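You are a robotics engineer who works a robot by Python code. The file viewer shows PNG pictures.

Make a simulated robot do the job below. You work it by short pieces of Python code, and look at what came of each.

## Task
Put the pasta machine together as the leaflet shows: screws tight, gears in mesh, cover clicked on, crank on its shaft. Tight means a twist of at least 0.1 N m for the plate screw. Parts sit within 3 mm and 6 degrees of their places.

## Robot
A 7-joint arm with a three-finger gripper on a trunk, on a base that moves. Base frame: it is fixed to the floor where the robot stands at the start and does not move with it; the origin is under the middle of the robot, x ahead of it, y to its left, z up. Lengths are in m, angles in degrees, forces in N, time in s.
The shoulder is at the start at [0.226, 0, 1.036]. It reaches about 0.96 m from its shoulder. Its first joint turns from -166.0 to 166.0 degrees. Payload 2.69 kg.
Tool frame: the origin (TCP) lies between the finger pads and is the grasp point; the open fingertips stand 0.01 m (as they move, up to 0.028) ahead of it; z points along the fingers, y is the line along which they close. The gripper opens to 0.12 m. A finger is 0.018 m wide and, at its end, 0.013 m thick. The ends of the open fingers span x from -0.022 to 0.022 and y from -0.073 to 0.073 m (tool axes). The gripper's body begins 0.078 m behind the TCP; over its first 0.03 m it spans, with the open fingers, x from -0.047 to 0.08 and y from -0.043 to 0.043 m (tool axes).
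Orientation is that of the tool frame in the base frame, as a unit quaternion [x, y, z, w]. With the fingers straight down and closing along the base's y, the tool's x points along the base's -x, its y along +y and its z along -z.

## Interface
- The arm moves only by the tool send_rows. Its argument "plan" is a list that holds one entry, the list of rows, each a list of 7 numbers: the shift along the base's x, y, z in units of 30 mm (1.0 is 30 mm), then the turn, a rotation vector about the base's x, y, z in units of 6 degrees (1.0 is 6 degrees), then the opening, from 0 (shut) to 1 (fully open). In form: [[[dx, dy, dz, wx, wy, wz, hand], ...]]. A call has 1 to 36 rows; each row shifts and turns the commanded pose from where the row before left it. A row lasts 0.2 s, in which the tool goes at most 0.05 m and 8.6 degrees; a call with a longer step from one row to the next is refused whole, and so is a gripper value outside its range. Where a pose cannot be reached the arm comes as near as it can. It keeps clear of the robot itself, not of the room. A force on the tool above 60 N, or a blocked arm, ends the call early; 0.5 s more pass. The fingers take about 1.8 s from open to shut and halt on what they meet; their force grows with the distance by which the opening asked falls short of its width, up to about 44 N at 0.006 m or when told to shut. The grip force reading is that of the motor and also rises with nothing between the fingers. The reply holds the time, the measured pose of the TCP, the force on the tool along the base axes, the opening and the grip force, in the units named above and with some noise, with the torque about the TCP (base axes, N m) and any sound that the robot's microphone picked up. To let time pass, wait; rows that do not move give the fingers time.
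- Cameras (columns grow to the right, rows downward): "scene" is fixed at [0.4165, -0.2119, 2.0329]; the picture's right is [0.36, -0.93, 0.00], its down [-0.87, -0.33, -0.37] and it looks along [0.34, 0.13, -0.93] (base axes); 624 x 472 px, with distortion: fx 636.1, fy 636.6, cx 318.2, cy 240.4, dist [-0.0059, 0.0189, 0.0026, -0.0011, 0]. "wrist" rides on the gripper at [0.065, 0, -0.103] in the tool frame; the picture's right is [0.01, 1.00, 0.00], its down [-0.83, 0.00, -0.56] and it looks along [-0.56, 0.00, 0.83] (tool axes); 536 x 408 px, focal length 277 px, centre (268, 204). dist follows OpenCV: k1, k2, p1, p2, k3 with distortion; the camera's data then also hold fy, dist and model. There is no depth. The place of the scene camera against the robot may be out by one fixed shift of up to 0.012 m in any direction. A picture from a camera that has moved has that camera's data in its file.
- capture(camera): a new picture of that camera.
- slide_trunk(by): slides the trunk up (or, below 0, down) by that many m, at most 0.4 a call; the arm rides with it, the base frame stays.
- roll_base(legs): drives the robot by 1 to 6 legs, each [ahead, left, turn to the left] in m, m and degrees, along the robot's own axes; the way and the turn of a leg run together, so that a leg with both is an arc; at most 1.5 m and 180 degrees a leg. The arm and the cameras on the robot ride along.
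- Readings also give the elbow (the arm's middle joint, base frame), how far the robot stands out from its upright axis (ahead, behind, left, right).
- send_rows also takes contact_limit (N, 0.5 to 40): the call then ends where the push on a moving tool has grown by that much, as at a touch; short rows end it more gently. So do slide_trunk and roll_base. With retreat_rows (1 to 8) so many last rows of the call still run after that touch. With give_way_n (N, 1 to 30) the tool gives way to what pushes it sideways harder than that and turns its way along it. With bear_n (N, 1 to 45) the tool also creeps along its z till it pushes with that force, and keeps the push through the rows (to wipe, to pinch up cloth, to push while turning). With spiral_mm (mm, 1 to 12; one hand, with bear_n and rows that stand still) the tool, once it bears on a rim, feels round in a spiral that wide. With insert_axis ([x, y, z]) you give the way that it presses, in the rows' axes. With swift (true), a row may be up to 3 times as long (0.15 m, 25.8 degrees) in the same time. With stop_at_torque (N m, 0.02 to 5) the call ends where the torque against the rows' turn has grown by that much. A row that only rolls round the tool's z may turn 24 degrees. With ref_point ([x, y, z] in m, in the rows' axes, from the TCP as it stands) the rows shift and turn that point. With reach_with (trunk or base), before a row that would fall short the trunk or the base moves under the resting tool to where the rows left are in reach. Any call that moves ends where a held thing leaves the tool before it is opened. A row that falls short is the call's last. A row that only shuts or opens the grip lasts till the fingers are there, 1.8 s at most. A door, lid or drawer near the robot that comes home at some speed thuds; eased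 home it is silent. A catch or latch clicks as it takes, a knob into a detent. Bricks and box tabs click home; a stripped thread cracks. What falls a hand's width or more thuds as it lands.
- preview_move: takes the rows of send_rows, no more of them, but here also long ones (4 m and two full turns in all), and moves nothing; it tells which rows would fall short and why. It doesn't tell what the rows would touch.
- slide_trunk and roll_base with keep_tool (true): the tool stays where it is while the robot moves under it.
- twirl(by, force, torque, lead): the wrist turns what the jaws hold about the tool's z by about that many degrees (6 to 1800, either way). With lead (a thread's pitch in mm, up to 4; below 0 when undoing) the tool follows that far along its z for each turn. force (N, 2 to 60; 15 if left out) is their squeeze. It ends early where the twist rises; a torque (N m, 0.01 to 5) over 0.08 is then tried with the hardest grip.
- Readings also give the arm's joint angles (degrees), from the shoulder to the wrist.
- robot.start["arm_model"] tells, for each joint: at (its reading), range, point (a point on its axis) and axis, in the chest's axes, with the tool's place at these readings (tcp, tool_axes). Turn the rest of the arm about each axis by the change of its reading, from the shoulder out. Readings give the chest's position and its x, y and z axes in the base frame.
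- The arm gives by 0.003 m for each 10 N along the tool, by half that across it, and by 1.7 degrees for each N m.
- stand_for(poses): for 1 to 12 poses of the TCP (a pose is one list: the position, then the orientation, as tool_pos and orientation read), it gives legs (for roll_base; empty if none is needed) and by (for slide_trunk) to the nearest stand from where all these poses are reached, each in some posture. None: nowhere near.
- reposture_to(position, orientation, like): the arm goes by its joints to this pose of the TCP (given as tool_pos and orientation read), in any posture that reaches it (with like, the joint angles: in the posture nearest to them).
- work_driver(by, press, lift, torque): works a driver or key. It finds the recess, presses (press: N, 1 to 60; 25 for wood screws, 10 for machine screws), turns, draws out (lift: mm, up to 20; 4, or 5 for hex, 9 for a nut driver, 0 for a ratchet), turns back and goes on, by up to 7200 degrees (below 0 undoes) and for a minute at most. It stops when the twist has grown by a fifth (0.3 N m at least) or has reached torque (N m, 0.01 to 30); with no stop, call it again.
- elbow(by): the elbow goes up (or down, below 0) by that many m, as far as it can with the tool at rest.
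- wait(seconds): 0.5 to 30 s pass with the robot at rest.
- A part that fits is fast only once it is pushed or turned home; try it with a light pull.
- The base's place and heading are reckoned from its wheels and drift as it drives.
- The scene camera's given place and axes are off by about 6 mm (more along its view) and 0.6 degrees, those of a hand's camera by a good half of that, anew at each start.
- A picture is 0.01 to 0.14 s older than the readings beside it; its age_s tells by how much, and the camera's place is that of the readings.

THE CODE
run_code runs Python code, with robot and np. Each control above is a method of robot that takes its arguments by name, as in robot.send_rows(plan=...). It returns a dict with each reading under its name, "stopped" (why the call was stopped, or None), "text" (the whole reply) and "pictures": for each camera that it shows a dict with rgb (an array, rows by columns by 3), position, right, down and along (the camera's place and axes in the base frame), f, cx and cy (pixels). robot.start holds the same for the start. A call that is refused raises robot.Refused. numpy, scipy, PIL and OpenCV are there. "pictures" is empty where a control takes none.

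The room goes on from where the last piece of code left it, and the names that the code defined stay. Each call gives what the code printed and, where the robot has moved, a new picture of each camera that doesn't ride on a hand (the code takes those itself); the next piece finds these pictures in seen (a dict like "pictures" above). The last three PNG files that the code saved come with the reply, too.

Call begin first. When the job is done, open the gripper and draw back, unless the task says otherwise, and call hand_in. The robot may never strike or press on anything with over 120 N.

Request:
begin()

```text
The code runs in /workdir/runs/start0.
time_s: 0.0
tool_pos: [0.213, -0.4313, 1.0983]
orientation: [0.0, 1.0, 0.0, 0.0]
force: [0.1, -0.1, 0.2]
torque: [0.0, 0.04, 0.01]
grip_width: 0.12
finger_force: 0.0
joint angles: [38.5, 109.4, 60.5, 98.5, 64.2, 114.2, 32.2]
elbow: [0.4682, -0.2302, 1.1689]
trunk travel left (down, up): [-0.613, 0.0]
robot x, y, heading: [0.0024, -0.0001, 0.2]
stands out: [0.538, 0.306, 0.306, 0.512]
chest position: [0.1265, -0.0002, 1.0363]
chest axes: [[1.0, 0.0, 0.0], [0.0, 1.0, 0.0], [0.0, 0.0, 1.0]]
at 0 s; pictures: scene
```

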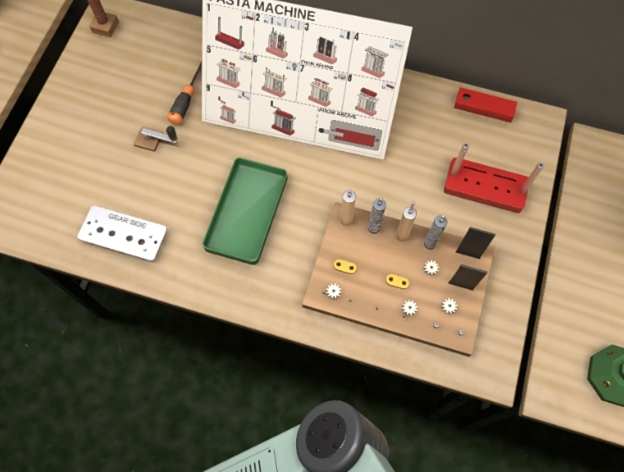

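```python
import json
from PIL import Image
for k,v in robot.start.items():
    if k!='pictures': print(k, v)
p=robot.start['pictures']['scene']
print({k:v for k,v in p.items() if k!='rgb'})
im=Image.fromarray(p['rgb'])
im.resize((1872,1416),Image.LANCZOS).save('s.png')
im.crop((190,0,420,170)).resize((1610,1190),Image.LANCZOS).save('l.png')
print([m for m in dir(robot) if not m.startswith('_')])
```

```text
stopped None
text time_s: 0.0
tool_pos: [0.213, -0.4313, 1.0983]
orientation: [0.0, 1.0, 0.0, 0.0]
force: [0.1, -0.1, 0.2]
torque: [0.0, 0.04, 0.01]
grip_width: 0.12
finger_force: 0.0
joint angles: [38.5, 109.4, 60.5, 98.5, 64.2, 114.2, 32.2]
elbow: [0.4682, -0.2302, 1.1689]
trunk travel left (down, up): [-0.613, 0.0]
robot x, y, heading: [0.0024, -0.0001, 0.2]
stands out: [0.538, 0.306, 0.306, 0.512]
chest position: [0.1265, -0.0002, 1.0363]
chest axes: [[1.0, 0.0, 0.0], [0.0, 1.0, 0.0], [0.0, 0.0, 1.0]]
time_s 0.0
tool_pos [0.213, -0.4313, 1.0983]
orientation [0.0, 1.0, 0.0, 0.0]
force [0.1, -0.1, 0.2]
torque [0.0, 0.04, 0.01]
grip_width 0.12
finger_force 0.0
joint angles [38.5, 109.4, 60.5, 98.5, 64.2, 114.2, 32.2]
elbow [0.4682, -0.2302, 1.1689]
trunk travel left (down, up) [-0.613, 0.0]
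robot x, y, heading [0.0024, -0.0001, 0.2]
stands out [0.538, 0.306, 0.306, 0.512]
chest position [0.1265, -0.0002, 1.0363]
chest axes [[1.0, 0.0, 0.0], [0.0, 1.0, 0.0], [0.0, 0.0, 1.0]]
arm_model {'at': [38.46, 109.37, 60.5, 98.5, 64.2, 114.24, 32.23], 'range': [[-164.0, 164.0], [-66.0, 124.0], [-147.0, 147.0], [2.0, 147.0], [-164.0, 164.0], [-115.0, 115.0], [-172.0, 172.0]], 'point': [[0.1, 0.0, 0.1], [0.1, 0.0, 0.0], [0.1798, -0.0634, 0.0358], [0.3423, -0.2317, 0.1358], [0.2758, -0.3113, 0.1971], [0.0871, -0.4305, 0.2976], [0.0871, -0.4304, 0.2276]], 'axis': [[0.0, 0.0, -1.0], [-0.622, -0.7831, 0.0], [0.7387, -0.5868, 0.3316], [-0.0803, -0.5652, -0.8211], [-0.771, -0.4868, 0.4105], [0.5338, -0.8456, -0.0002], [-0.0001, 0.0002, -1.0]], 'slides': [False, False, False, False, False, False, False], 'tcp': [0.087, -0.4304, 0.0622], 'tool_axes': [[-1.0, -0.0005, 0.0001], [-0.0005, 1.0, 0.0002], [-0.0001, 0.0002, -1.0]]}
{'position': array([ 0.4165, -0.2119,  2.0329]), 'right': array([ 0.3581, -0.9337,  0.    ]), 'down': array([-0.8686, -0.3331, -0.367 ]), 'along': array([ 0.3426,  0.1314, -0.9302]), 'f': 636.1, 'cx': 318.2, 'cy': 240.4, 'fy': 636.6, 'dist': array([-0.0059,  0.0189,  0.0026, -0.0011,  0.    ]), 'model': 'radial', 'age_s': 0.125}
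['Refused', 'start']
at 0 s; pictures: s.png, l.png
```

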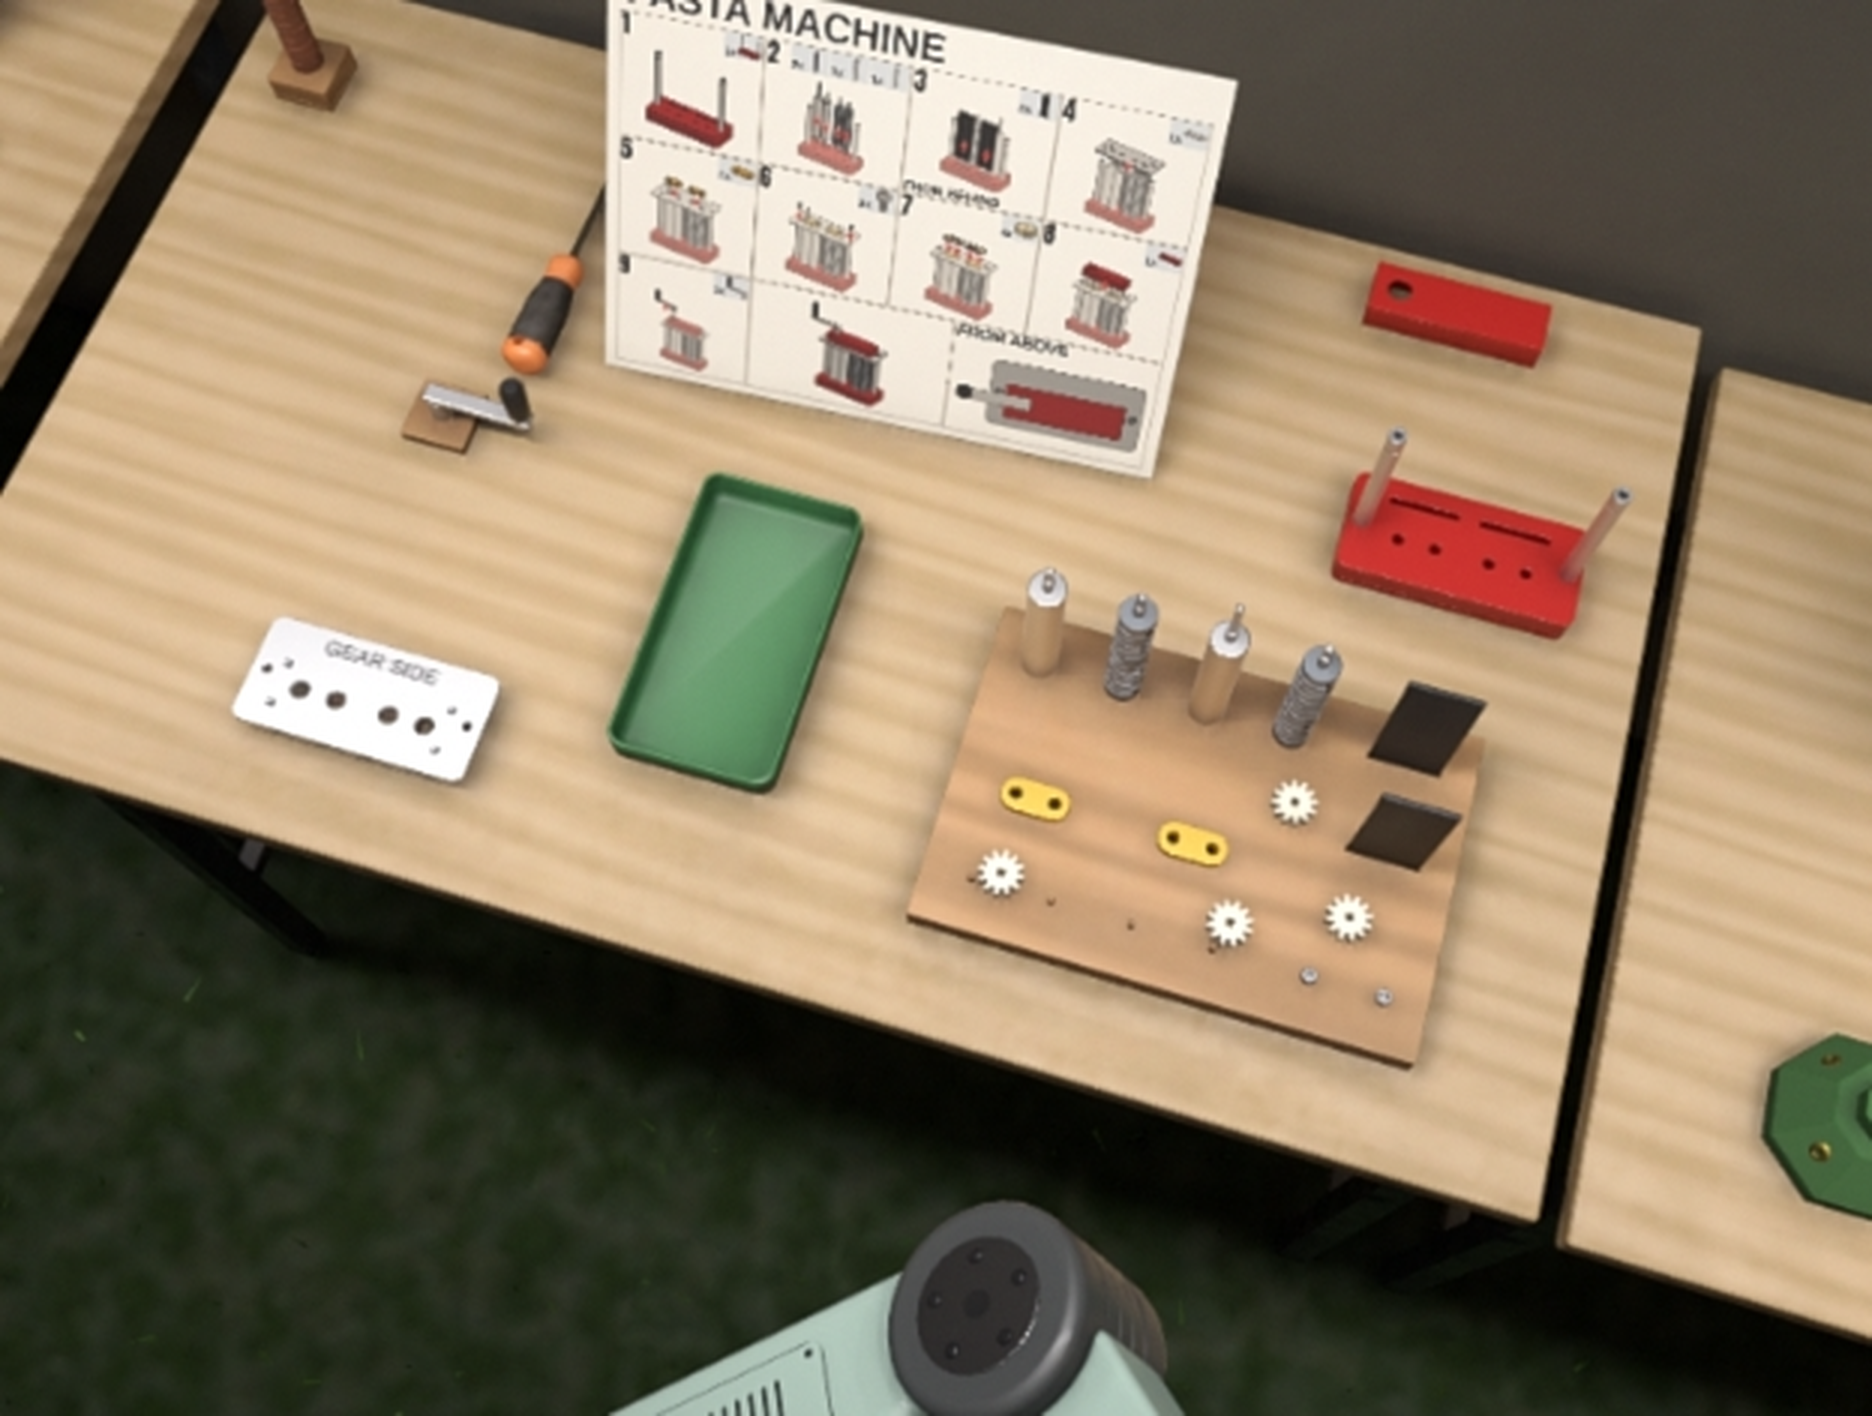

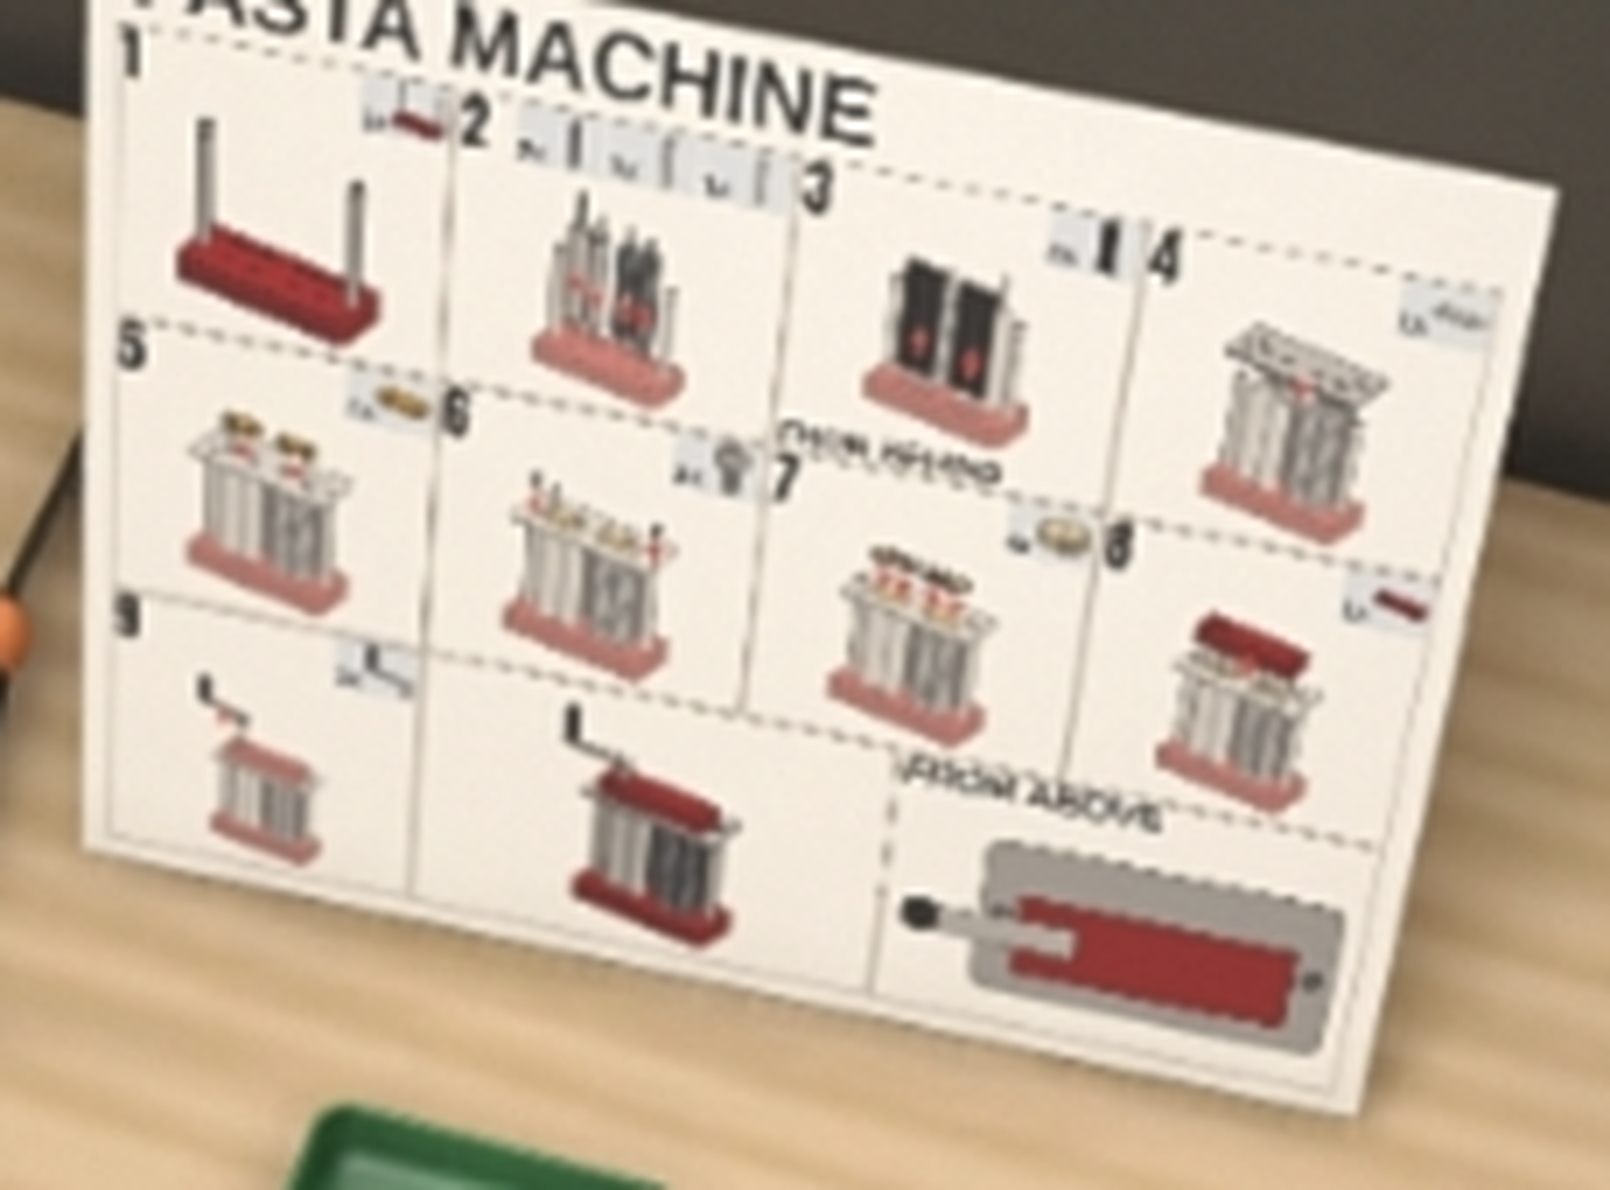

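```python
import cv2
from scipy.spatial.transform import Rotation as R
np.set_printoptions(precision=4,suppress=True,linewidth=150)
def ray(p,u,v):
    K=np.array([[p['f'],0,p['cx']],[0,p.get('fy',p['f']),p['cy']],[0,0,1]])
    d=p.get('dist',None)
    if d is None: x,y=(u-p['cx'])/p['f'],(v-p['cy'])/p.get('fy',p['f'])
    else: x,y=cv2.undistortPoints(np.array([[[u,v]]],float),K,np.array(d,float))[0,0]
    r=np.array(p['along'])+x*np.array(p['right'])+y*np.array(p['down'])
    return np.array(p['position']),r/np.linalg.norm(r)
def atz(p,u,v,z):
    o,r=ray(p,u,v); return o+r*(z-o[2])/r[2]
S0=robot.start['pictures']['scene']
for z in (0.7,0.8,0.9):
  print(z)
  for n,(u,v) in dict(base=(487,185),cover=(486,103),board=(400,280),plate=(122,233),tray=(245,210),crank=(150,137),driver=(180,105),leafL=(202,121),leafR=(384,158),tableFR=(512,406),tableBR=(566,109),tableFL=(0,254)).items():
    print('  ',n,atz(S0,u,v,z))
c=robot.capture(camera='wrist')
print(c['text'])
w=c['pictures']['wrist']; print({k:v for k,v in w.items() if k!='rgb'})
Image.fromarray(w['rgb']).resize((1072,816),Image.LANCZOS).save('w.png')
```

```text
0.7
   base [ 1.1788 -0.3421  0.7   ]
   cover [ 1.3965 -0.2799  0.7   ]
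   board [ 0.8846 -0.2251  0.7   ]
   plate [0.7656 0.3973 0.7   ]
   tray [0.9173 0.1602 0.7   ]
   crank [1.0126 0.4505 0.7   ]
   driver [1.1204 0.4223 0.7   ]
   leafL [1.098  0.3524 0.7   ]
   leafR [ 1.16   -0.0943  0.7   ]
   tableFR [ 0.7105 -0.5234  0.7   ]
   tableBR [ 1.4507 -0.4683  0.7   ]
   tableFL [0.6237 0.6279 0.7   ]
0.8
   base [ 1.1216 -0.3323  0.8   ]
   cover [ 1.3229 -0.2748  0.8   ]
   board [ 0.8495 -0.2241  0.8   ]
   plate [0.7395 0.3516 0.8   ]
   tray [0.8797 0.1323 0.8   ]
   crank [0.9679 0.4008 0.8   ]
   driver [1.0676 0.3747 0.8   ]
   leafL [1.0469 0.3101 0.8   ]
   leafR [ 1.1042 -0.1031  0.8   ]
   tableFR [ 0.6885 -0.5     0.8   ]
   tableBR [ 1.3731 -0.4491  0.8   ]
   tableFL [0.6081 0.5649 0.8   ]
0.9
   base [ 1.0644 -0.3225  0.9   ]
   cover [ 1.2494 -0.2697  0.9   ]
   board [ 0.8143 -0.2231  0.9   ]
   plate [0.7133 0.3059 0.9   ]
   tray [0.8422 0.1043 0.9   ]
   crank [0.9231 0.3511 0.9   ]
   driver [1.0147 0.3271 0.9   ]
   leafL [0.9958 0.2678 0.9   ]
   leafR [ 1.0484 -0.1119  0.9   ]
   tableFR [ 0.6664 -0.4767  0.9   ]
   tableBR [ 1.2955 -0.4299  0.9   ]
   tableFL [0.5926 0.5019 0.9   ]
taken
{'position': array([ 0.1481, -0.4315,  1.2015]), 'right': array([-0.0034,  1.    ,  0.0023]), 'down': array([0.8303, 0.0016, 0.5573]), 'along': array([ 0.5573,  0.0038, -0.8303]), 'f': 277.4, 'cx': 268.0, 'cy': 204.0, 'age_s': 0.022}
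at 0 s; pictures: w.png
```

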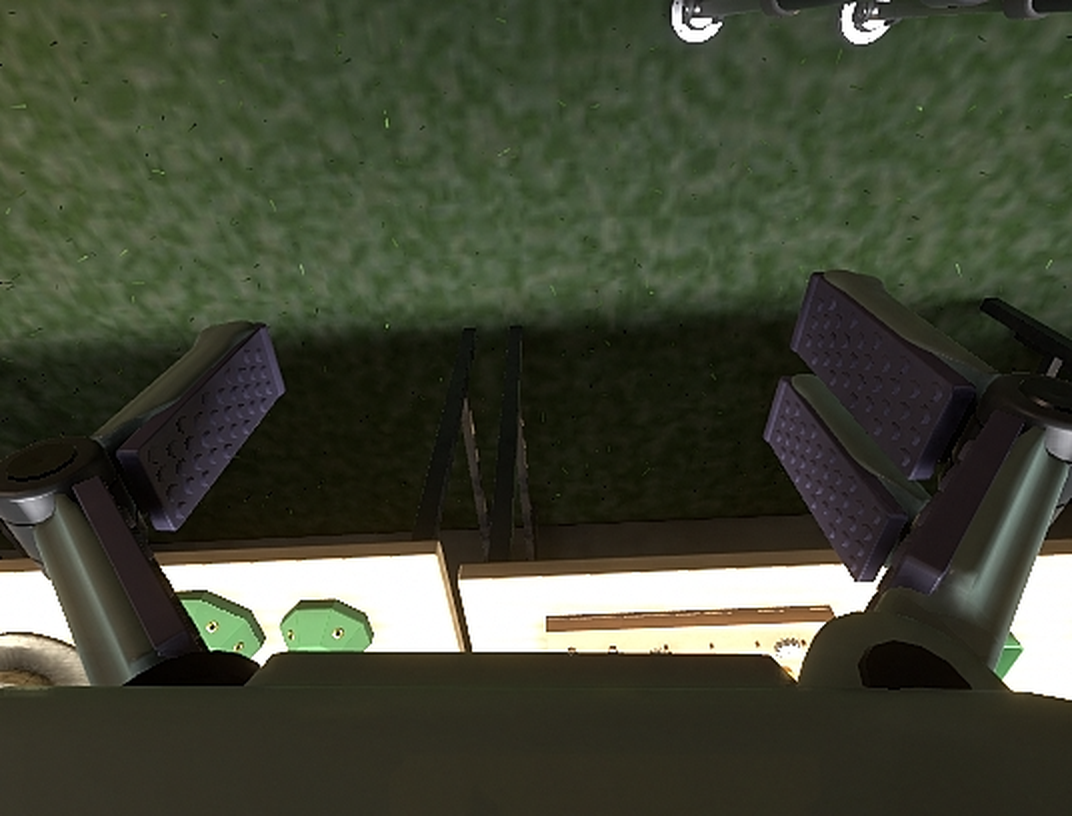

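```python
def tri(obs):
    A=np.zeros((3,3));b=np.zeros(3)
    for p,u,v in obs:
        o,r=ray(p,u,v); M=np.eye(3)-np.outer(r,r); A+=M; b+=M@o
    X=np.linalg.solve(A,b)
    res=[np.linalg.norm((np.eye(3)-np.outer(ray(p,u,v)[1],ray(p,u,v)[1]))@(X-ray(p,u,v)[0])) for p,u,v in obs]
    return X,np.array(res)
def proj(p,X):
    d=np.array(X)-p['position']
    x,y,z=d@p['right'],d@p['down'],d@p['along']
    x/=z;y/=z
    if p.get('dist') is not None:
        k1,k2,p1,p2,k3=p['dist']; r2=x*x+y*y; s=1+k1*r2+k2*r2*r2+k3*r2**3
        x,y=x*s+2*p1*x*y+p2*(r2+2*x*x), y*s+p1*(r2+2*y*y)+2*p2*x*y
    return np.array([p['cx']+p['f']*x,p['cy']+p.get('fy',p['f'])*y])
print(tri([(S0,512,406),(w,230.5,289)]))
print(tri([(S0,303,305),(w,415,307)]))
print(tri([(S0,471,353),(w,273,315)]))
Image.fromarray(w['rgb']).crop((180,250,460,340)).resize((1680,540),Image.LANCZOS).save('w.png')
```

```text
(array([ 0.6993, -0.5159,  0.7524]), array([0.0046, 0.0046]))
(array([ 0.7395, -0.0599,  0.7735]), array([0.0049, 0.0049]))
(array([ 0.7648, -0.4097,  0.7786]), array([0.0064, 0.0064]))
at 0 s; pictures: w.png
```

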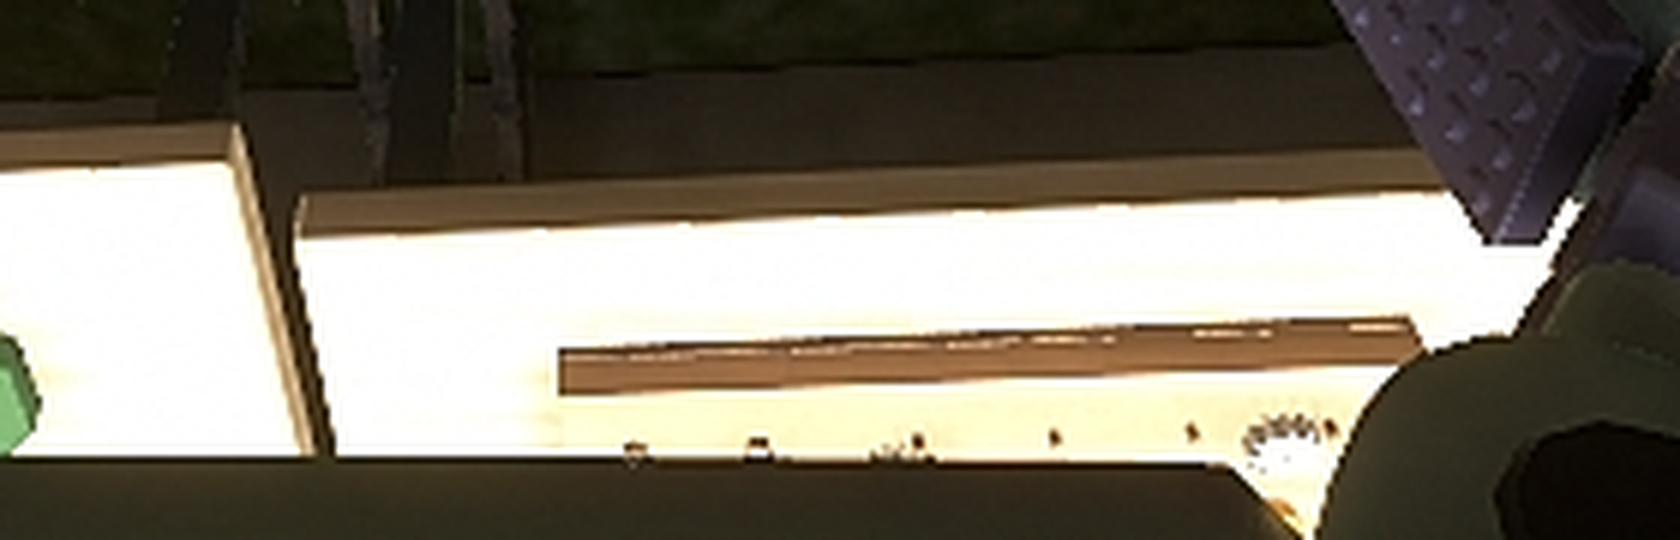

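```python
ST={'last':robot.start,'hand':1.0}
def upd(r):
    if 'tool_pos' in r: ST['last']=r
    return r
def pos(): return np.array(ST['last']['tool_pos'],float)
def rot(): return R.from_quat(ST['last']['orientation'])
def brief(r=None):
    r=r or ST['last']
    rr=R.from_quat(r['orientation']); m=rr.as_matrix()
    ex=[l for l in r['text'].split('\n') if not any(l.startswith(k) for k in ('time_s','tool_pos','orientation','force:','torque:','grip_width','finger_force','joint angles','elbow','trunk travel','robot x','stands out','chest'))]
    print('t%.0f'%r['time_s'],'p',np.array(r['tool_pos']),'z',np.round(m[:,2],3),'yaw %.1f'%np.degrees(np.arctan2(-m[0,1],m[1,1])),'F',r['force'],'T',r['torque'],'w',r['grip_width'],'ff',r['finger_force'],'J',r['joint angles'],'|',r['stopped'],ex)
DOWN=R.from_quat([0,1,0,0])
def ori(yaw=0,pitch=0,roll=0):
    # pitch>0: fingers lean towards +x (before yaw)
    return R.from_euler('z',yaw,degrees=True)*R.from_euler('y',-pitch,degrees=True)*R.from_euler('x',roll,degrees=True)*DOWN
def mkrows(p0,r0,p1,r1,hand,step=0.03,astep=7.0,nmin=1):
    d=np.array(p1)-p0; rv=(r1*r0.inv()).as_rotvec(degrees=True)
    n=max(nmin,int(np.ceil(np.linalg.norm(d)/step)),int(np.ceil(np.linalg.norm(rv)/astep)))
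    return [[*(d/n/0.03),*(rv/n/6),hand] for _ in range(n)]
def send(rows,**kw):
    rows=[[float(x) for x in r] for r in rows]
    for i in range(0,len(rows),36):
        r=upd(robot.send_rows(plan=[rows[i:i+36]],**kw))
        if r['stopped']: break
    return r
def prev(p,r=None):
    rows=mkrows(pos(),rot(),p,r if r is not None else rot(),ST['hand'],step=0.05,astep=8.5)
    return robot.preview_move(plan=[[[float(x) for x in q] for q in rows[:36]]])['text']
def move(p=None,r=None,hand=None,step=0.03,astep=7.0,show=True,**kw):
    if hand is not None: ST['hand']=hand
    p=pos() if p is None else np.array(p,float); r=rot() if r is None else r
    res=send(mkrows(pos(),rot(),p,r,ST['hand'],step,astep),**kw)
    if show: brief()
    return res
r=upd(robot.roll_base(legs=[[0.26,-0.05,0]]))
print(r['text'])
print(list(r.keys()))
```

```text
time_s: 2.2
tool_pos: [0.483, -0.4852, 1.0985]
orientation: [0.001, 1.0, -0.001, 0.001]
force: [0.5, 0.6, -0.5]
torque: [0.01, 0.03, 0.0]
grip_width: 0.12
finger_force: 0.1
joint angles: [38.5, 109.4, 60.5, 98.5, 64.2, 114.2, 32.2]
elbow: [0.7382, -0.2838, 1.1717]
trunk travel left (down, up): [-0.613, 0.0]
robot x, y, heading: [0.2727, -0.0488, -0.2]
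stands out: [0.538, 0.306, 0.306, 0.512]
chest position: [0.397, -0.053, 1.0359]
chest axes: [[1.0, -0.0045, -0.0002], [0.0045, 1.0, 0.0001], [0.0002, -0.0001, 1.0]]
['stopped', 'text', 'time_s', 'tool_pos', 'orientation', 'force', 'torque', 'grip_width', 'finger_force', 'joint angles', 'elbow', 'trunk travel left (down, up)', 'robot x, y, heading', 'stands out', 'chest position', 'chest axes', 'pictures']
at 2 s; pictures: scene
```

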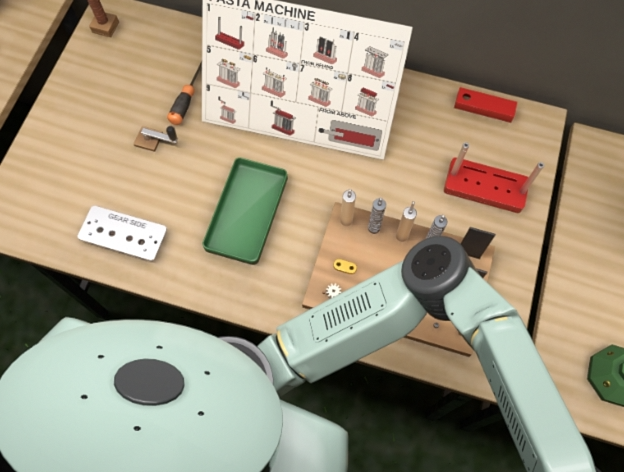

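```python
PICS={}
def snap(name=None,scale=2,save=True,rotate=True):
    c=robot.capture(camera='wrist'); w=dict(c['pictures']['wrist'])
    w['tp']=np.array(ST['last']['tool_pos']); w['tq']=np.array(ST['last']['orientation']); w['J']=ST['last']['joint angles']
    if name:
        PICS[name]=w
        if save:
            im=Image.fromarray(w['rgb']).resize((536*scale,408*scale),Image.LANCZOS)
            if rotate: im=im.rotate(180)
            im.save(name+'.png')
    return w
print(prev([0.75,-0.35,1.1]))
move([0.75,-0.35,1.1])
print(prev([0.88,0.1,1.05],ori(4,30)))
```

```text
every row is in reach
t5 p [ 0.749  -0.3455  1.0983] z [ 0.002 -0.002 -1.   ] yaw -0.1 F [-0.3, -0.2, 0.2] T [0.01, 0.01, 0.0] w 0.12 ff 0.1 J [-10.5, 111.3, 58.3, 106.7, 58.3, 111.4, 71.5] | None ["joints allow a turn about the tool's z of: [100.0, -250.0]"]
every row is in reach
at 5 s; pictures: scene
```

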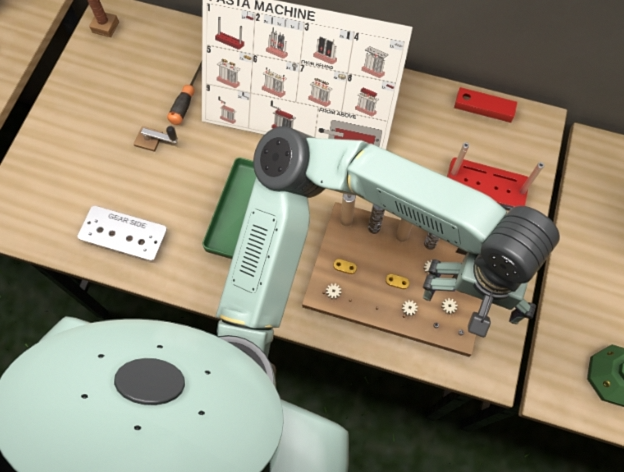

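```python
snap('a1')
move([0.9,0.1,1.03],ori(4,25))
snap('a2')
```

```text
t9 p [0.8997 0.0935 1.0325] z [ 0.416  0.027 -0.909] yaw 3.8 F [-0.4, -0.1, -0.3] T [-0.01, 0.04, 0.01] w 0.12 ff 0.0 J [-86.1, 95.1, 56.7, 125.3, 83.8, 96.5, 134.9] | None ["joints allow a turn about the tool's z of: [30.0, -260.0]"]
at 9 s; pictures: scene, a1.png, a2.png
```

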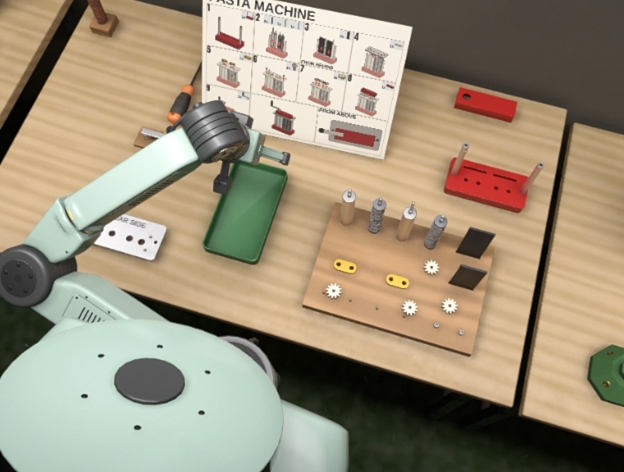

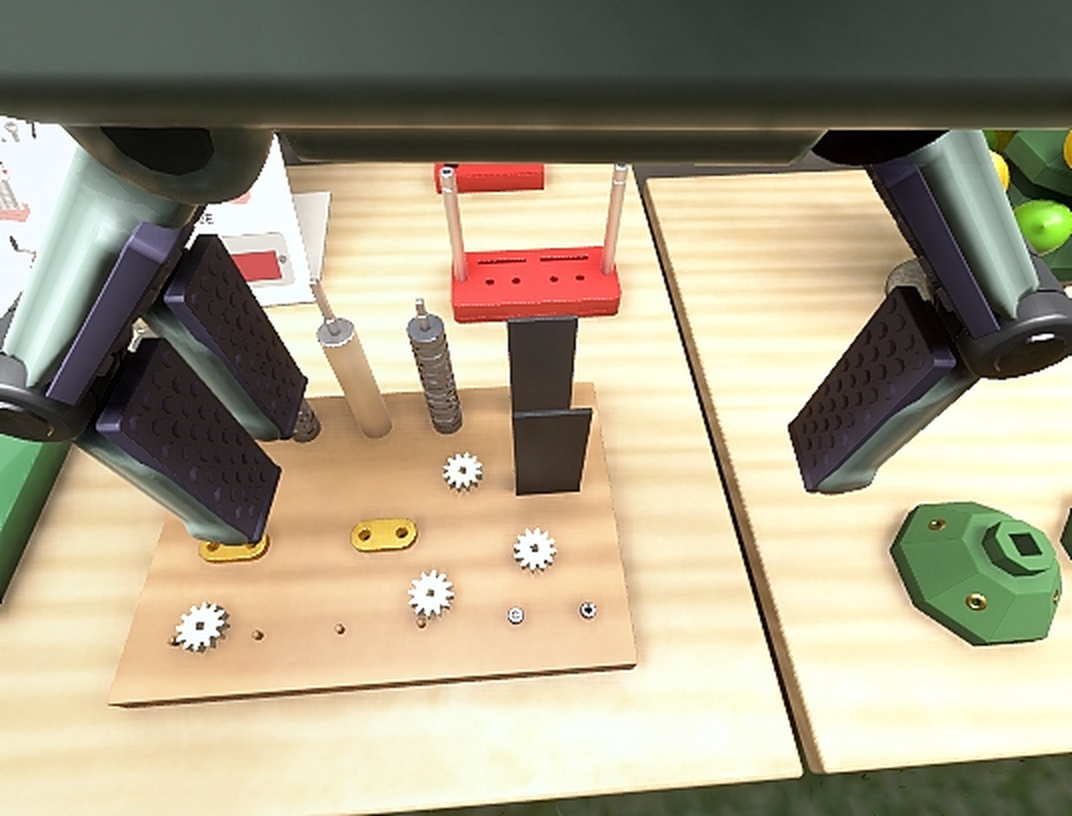

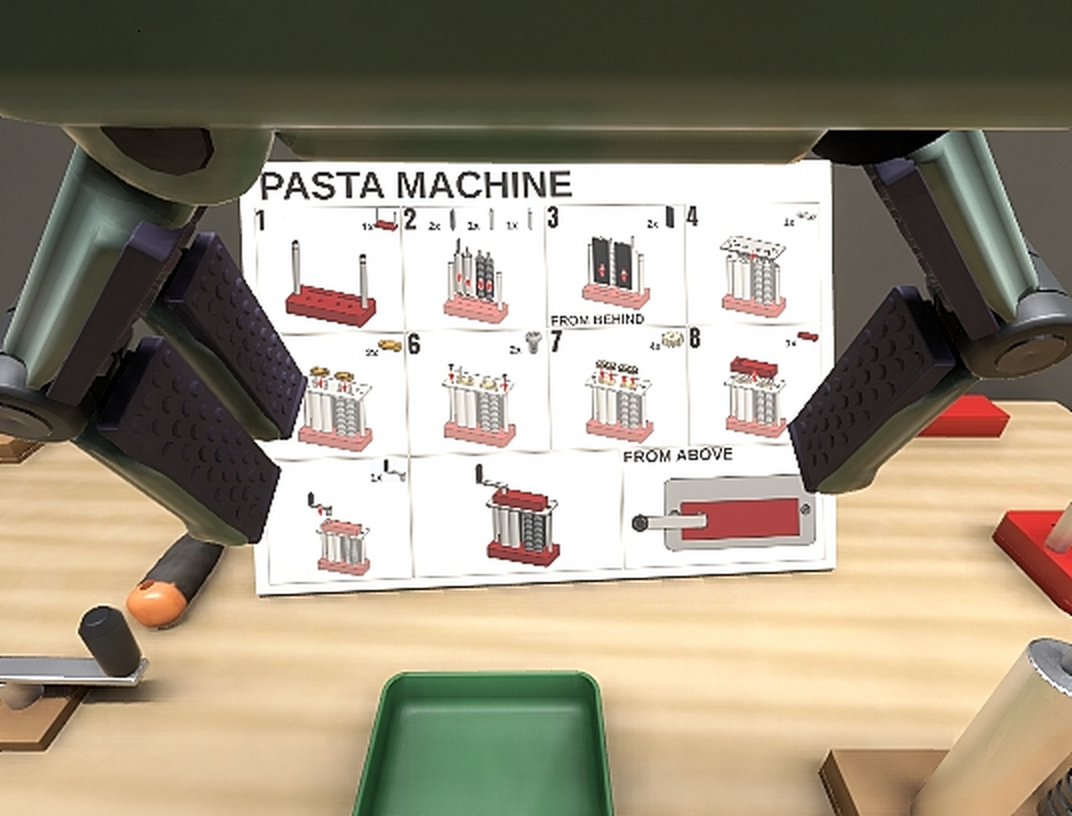

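```python
def px(name,U,V,scale=2):
    # from coordinates in the saved (rotated, scaled) picture to the raw picture
    return (PICS[name],535.5-U/scale,407.5-V/scale)
print(tri([(S0,202,121),px('a2',257,597)]))
print(tri([(S0,384,158),px('a2',834,570)]))
print(tri([(S0,412,27),px('a2',832,158)]))
r=upd(robot.wait(seconds=0.5)); brief(); print(r['text'])
```

```text
(array([1.0916, 0.3428, 0.7171]), array([0.0033, 0.0033]))
(array([ 1.1005, -0.1064,  0.7902]), array([0.0089, 0.0089]))
(array([ 1.2532, -0.0904,  1.0438]), array([0.0087, 0.0087]))
t9 p [0.8996 0.0933 1.0325] z [ 0.416  0.027 -0.909] yaw 3.8 F [0.0, 1.2, 0.2] T [-0.02, 0.02, 0.0] w 0.12 ff 0.0 J [-86.1, 95.2, 56.7, 125.3, 83.8, 96.5, 134.8] | None ['mean force: [0.13, 0.1, 0.0]']
time_s: 9.1
tool_pos: [0.8996, 0.0933, 1.0325]
orientation: [-0.032, 0.976, 0.007, 0.213]
force: [0.0, 1.2, 0.2]
mean force: [0.13, 0.1, 0.0]
torque: [-0.02, 0.02, 0.0]
grip_width: 0.12
finger_force: 0.0
joint angles: [-86.1, 95.2, 56.7, 125.3, 83.8, 96.5, 134.8]
elbow: [0.5513, 0.2978, 1.09]
trunk travel left (down, up): [-0.613, 0.0]
robot x, y, heading: [0.2732, -0.0489, -0.2]
stands out: [0.646, 0.306, 0.422, 0.306]
chest position: [0.3982, -0.052, 1.0375]
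chest axes: [[1.0, -0.0045, 0.0], [0.0045, 1.0, 0.0], [0.0, 0.0, 1.0]]
at 9 s; pictures: scene
```

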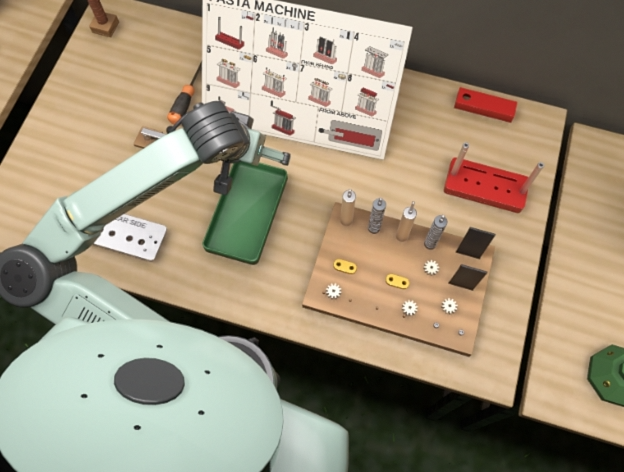

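```python
def crop(name,box,scale=4,out=None):
    # box in coordinates of the rotated, unscaled picture
    im=Image.fromarray(PICS[name]['rgb']).rotate(180).crop(box)
    im=im.resize((im.width*scale,im.height*scale),Image.LANCZOS); im.save((out or name+'c')+'.png')
move([1.09,0.21,0.95],ori(4,30))
snap('l1',3)
move([1.10,0.05,0.95],ori(4,30))
snap('l2',3)
```

```text
t11 p [1.0881 0.2115 0.9495] z [ 0.499  0.035 -0.866] yaw 4.0 F [-0.5, 0.0, 0.6] T [0.01, 0.01, -0.02] w 0.12 ff 0.2 J [-73.3, 89.0, 72.1, 92.2, 101.6, 80.1, 157.9] | None ["joints allow a turn about the tool's z of: [10.0, -350.0]"]
t13 p [1.1028 0.0509 0.951 ] z [ 0.502  0.043 -0.864] yaw 4.3 F [-0.3, 0.4, -0.2] T [-0.01, 0.0, 0.0] w 0.12 ff 0.1 J [-61.4, 92.7, 74.2, 101.4, 105.5, 83.4, 136.0] | None ["joints allow a turn about the tool's z of: [40.0, -330.0]"]
at 13 s; pictures: scene, l1.png, l2.png
```

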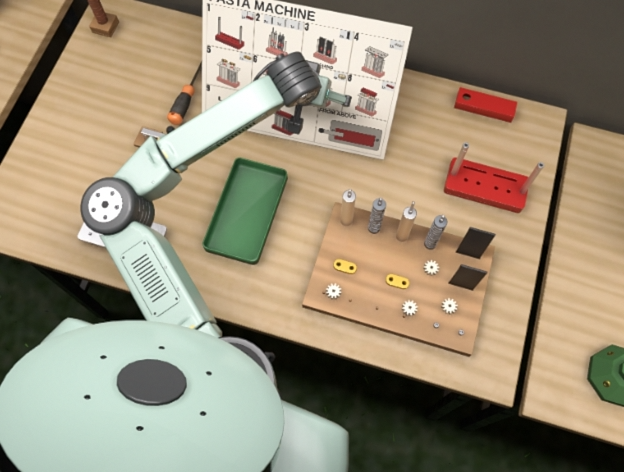

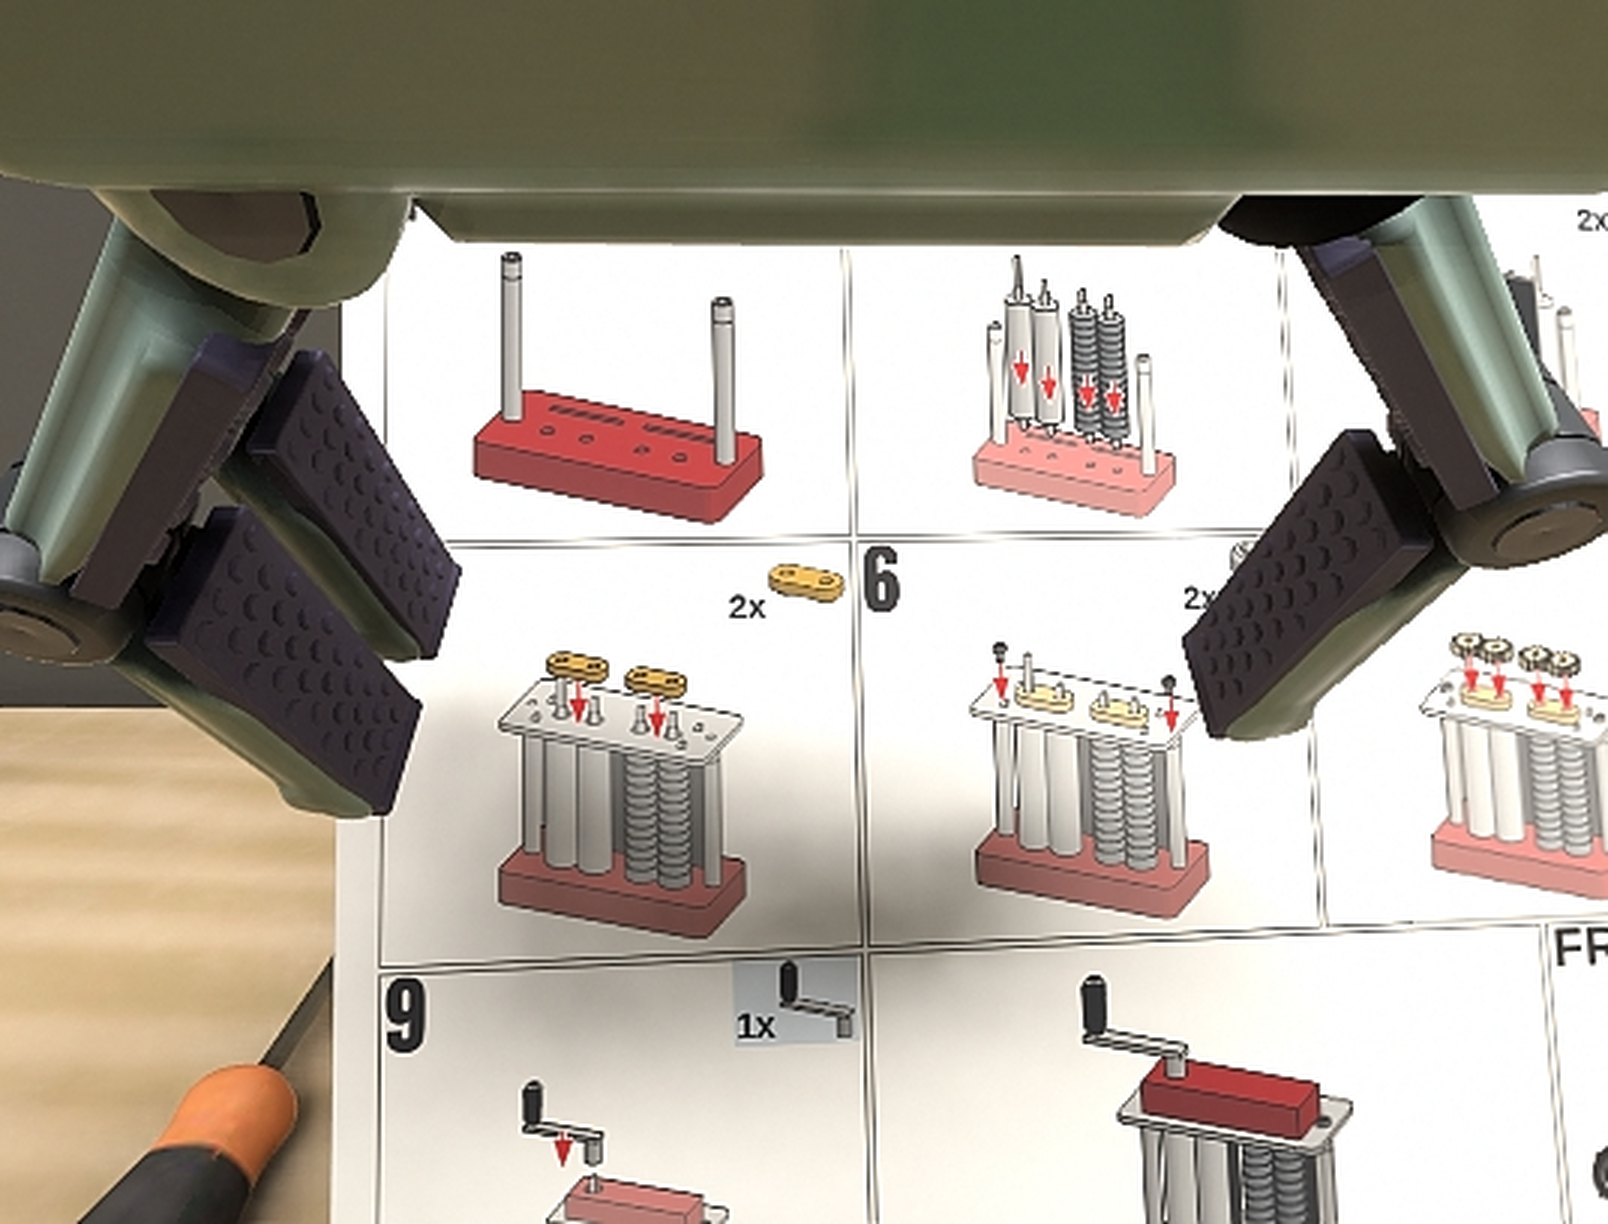

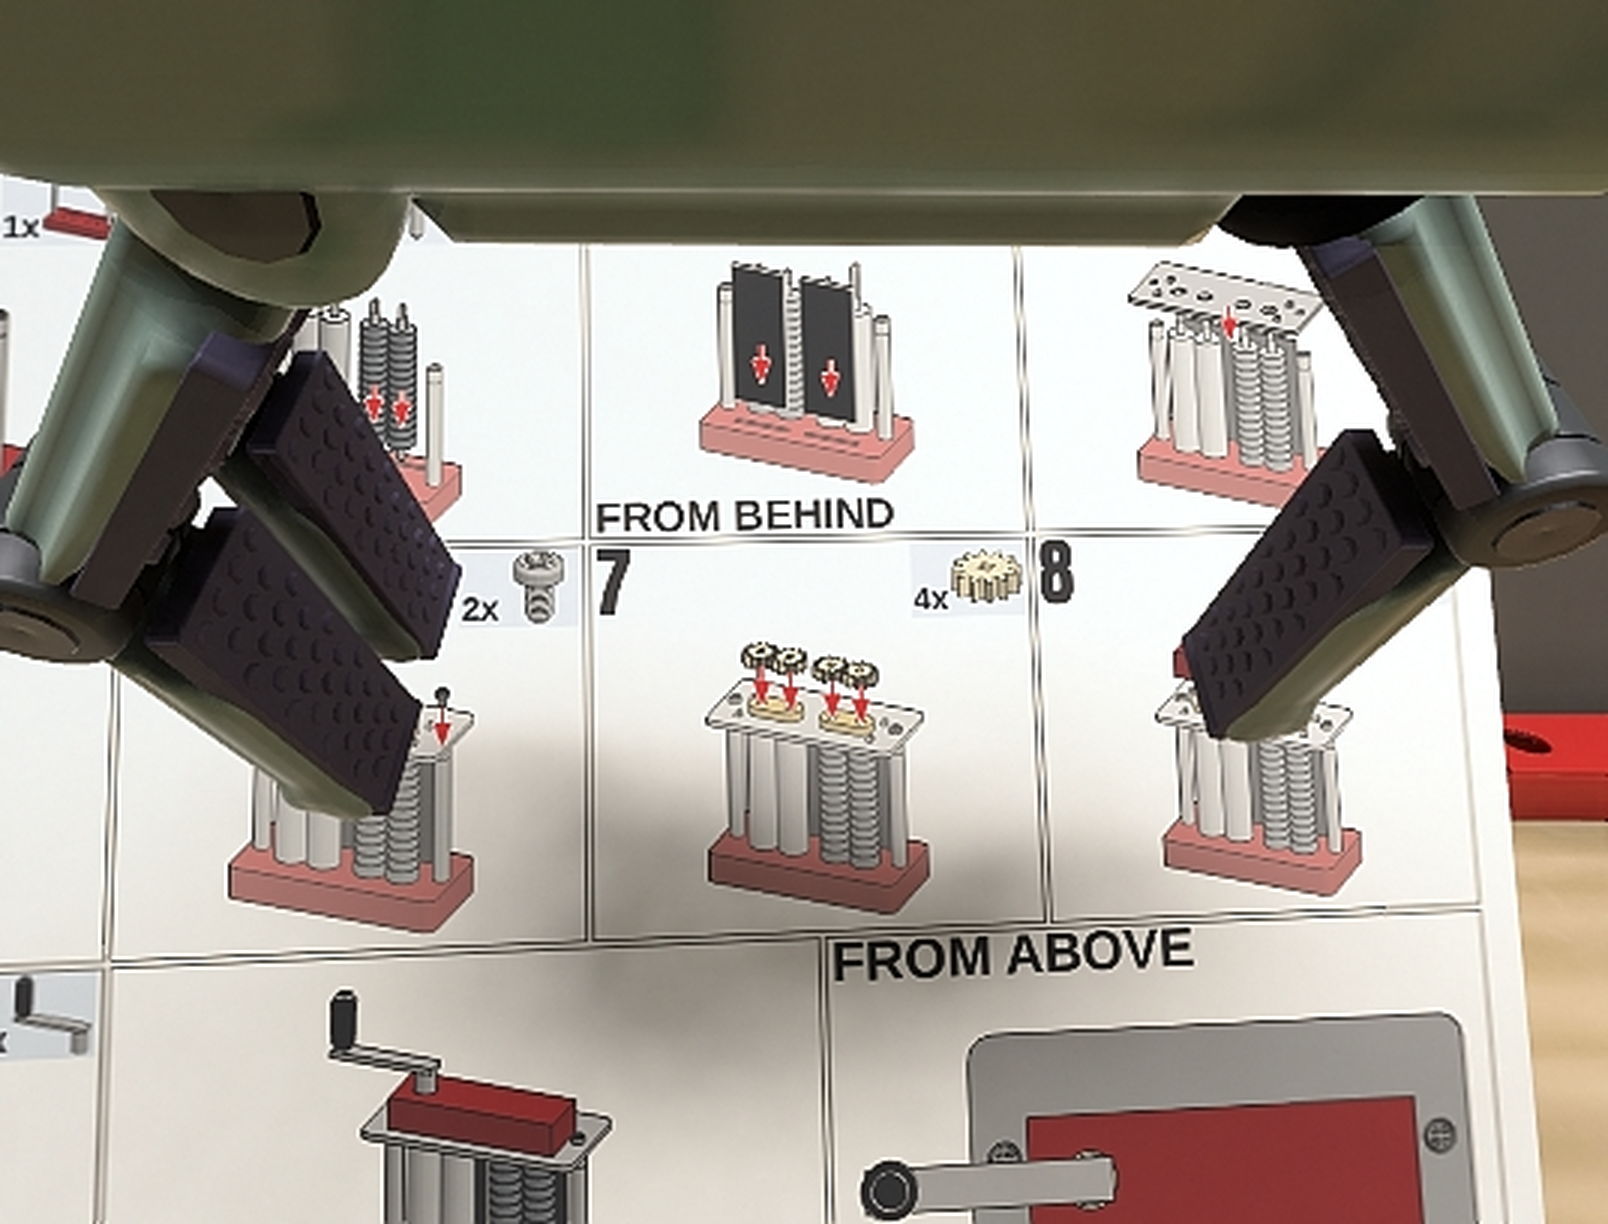

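```python
print(tri([px('l1',868,944,3),px('l2',107,964,3),px('a2',409,454)]))
print(tri([px('l1',853,539,3),px('a2',406,331)]))
print(tri([px('l2',1030,534,3),px('a2',687,325)]))
move([1.135,0.16,1.0],ori(4,30))
snap('l3',3)
move([1.15,0.0,1.0],ori(4,30))
snap('l4',3)
move([1.12,-0.03,0.93],ori(4,30))
snap('l5',3)
```

```text
(array([1.1068, 0.1973, 0.8641]), array([0.0008, 0.0006, 0.0005]))
(array([1.1564, 0.2038, 0.9361]), array([0.0005, 0.0005]))
(array([1.1614, 0.0071, 0.9441]), array([0.0005, 0.0005]))
t14 p [1.1364 0.1579 1.001 ] z [ 0.496  0.03  -0.868] yaw 3.8 F [0.4, -0.6, -0.5] T [0.02, 0.0, 0.03] w 0.12 ff 0.0 J [-62.5, 95.8, 70.5, 83.0, 98.9, 82.8, 155.3] | None ["joints allow a turn about the tool's z of: [10.0, -350.0]"]
t16 p [1.1482 0.0037 0.9991] z [ 0.496  0.037 -0.868] yaw 4.1 F [0.5, 0.2, 0.9] T [0.0, 0.0, -0.01] w 0.12 ff 0.0 J [-50.4, 98.6, 73.4, 89.2, 102.3, 85.0, 136.6] | None ["joints allow a turn about the tool's z of: [30.0, -320.0]"]
t17 p [ 1.118  -0.0312  0.9321] z [ 0.503  0.037 -0.864] yaw 4.1 F [0.4, -0.1, 0.2] T [0.05, -0.02, -0.02] w 0.12 ff 0.1 J [-52.2, 93.2, 78.1, 101.2, 108.9, 82.9, 126.6] | None ["joints allow a turn about the tool's z of: [40.0, -320.0]"]
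at 17 s; pictures: scene, l3.png, l4.png, l5.png
```

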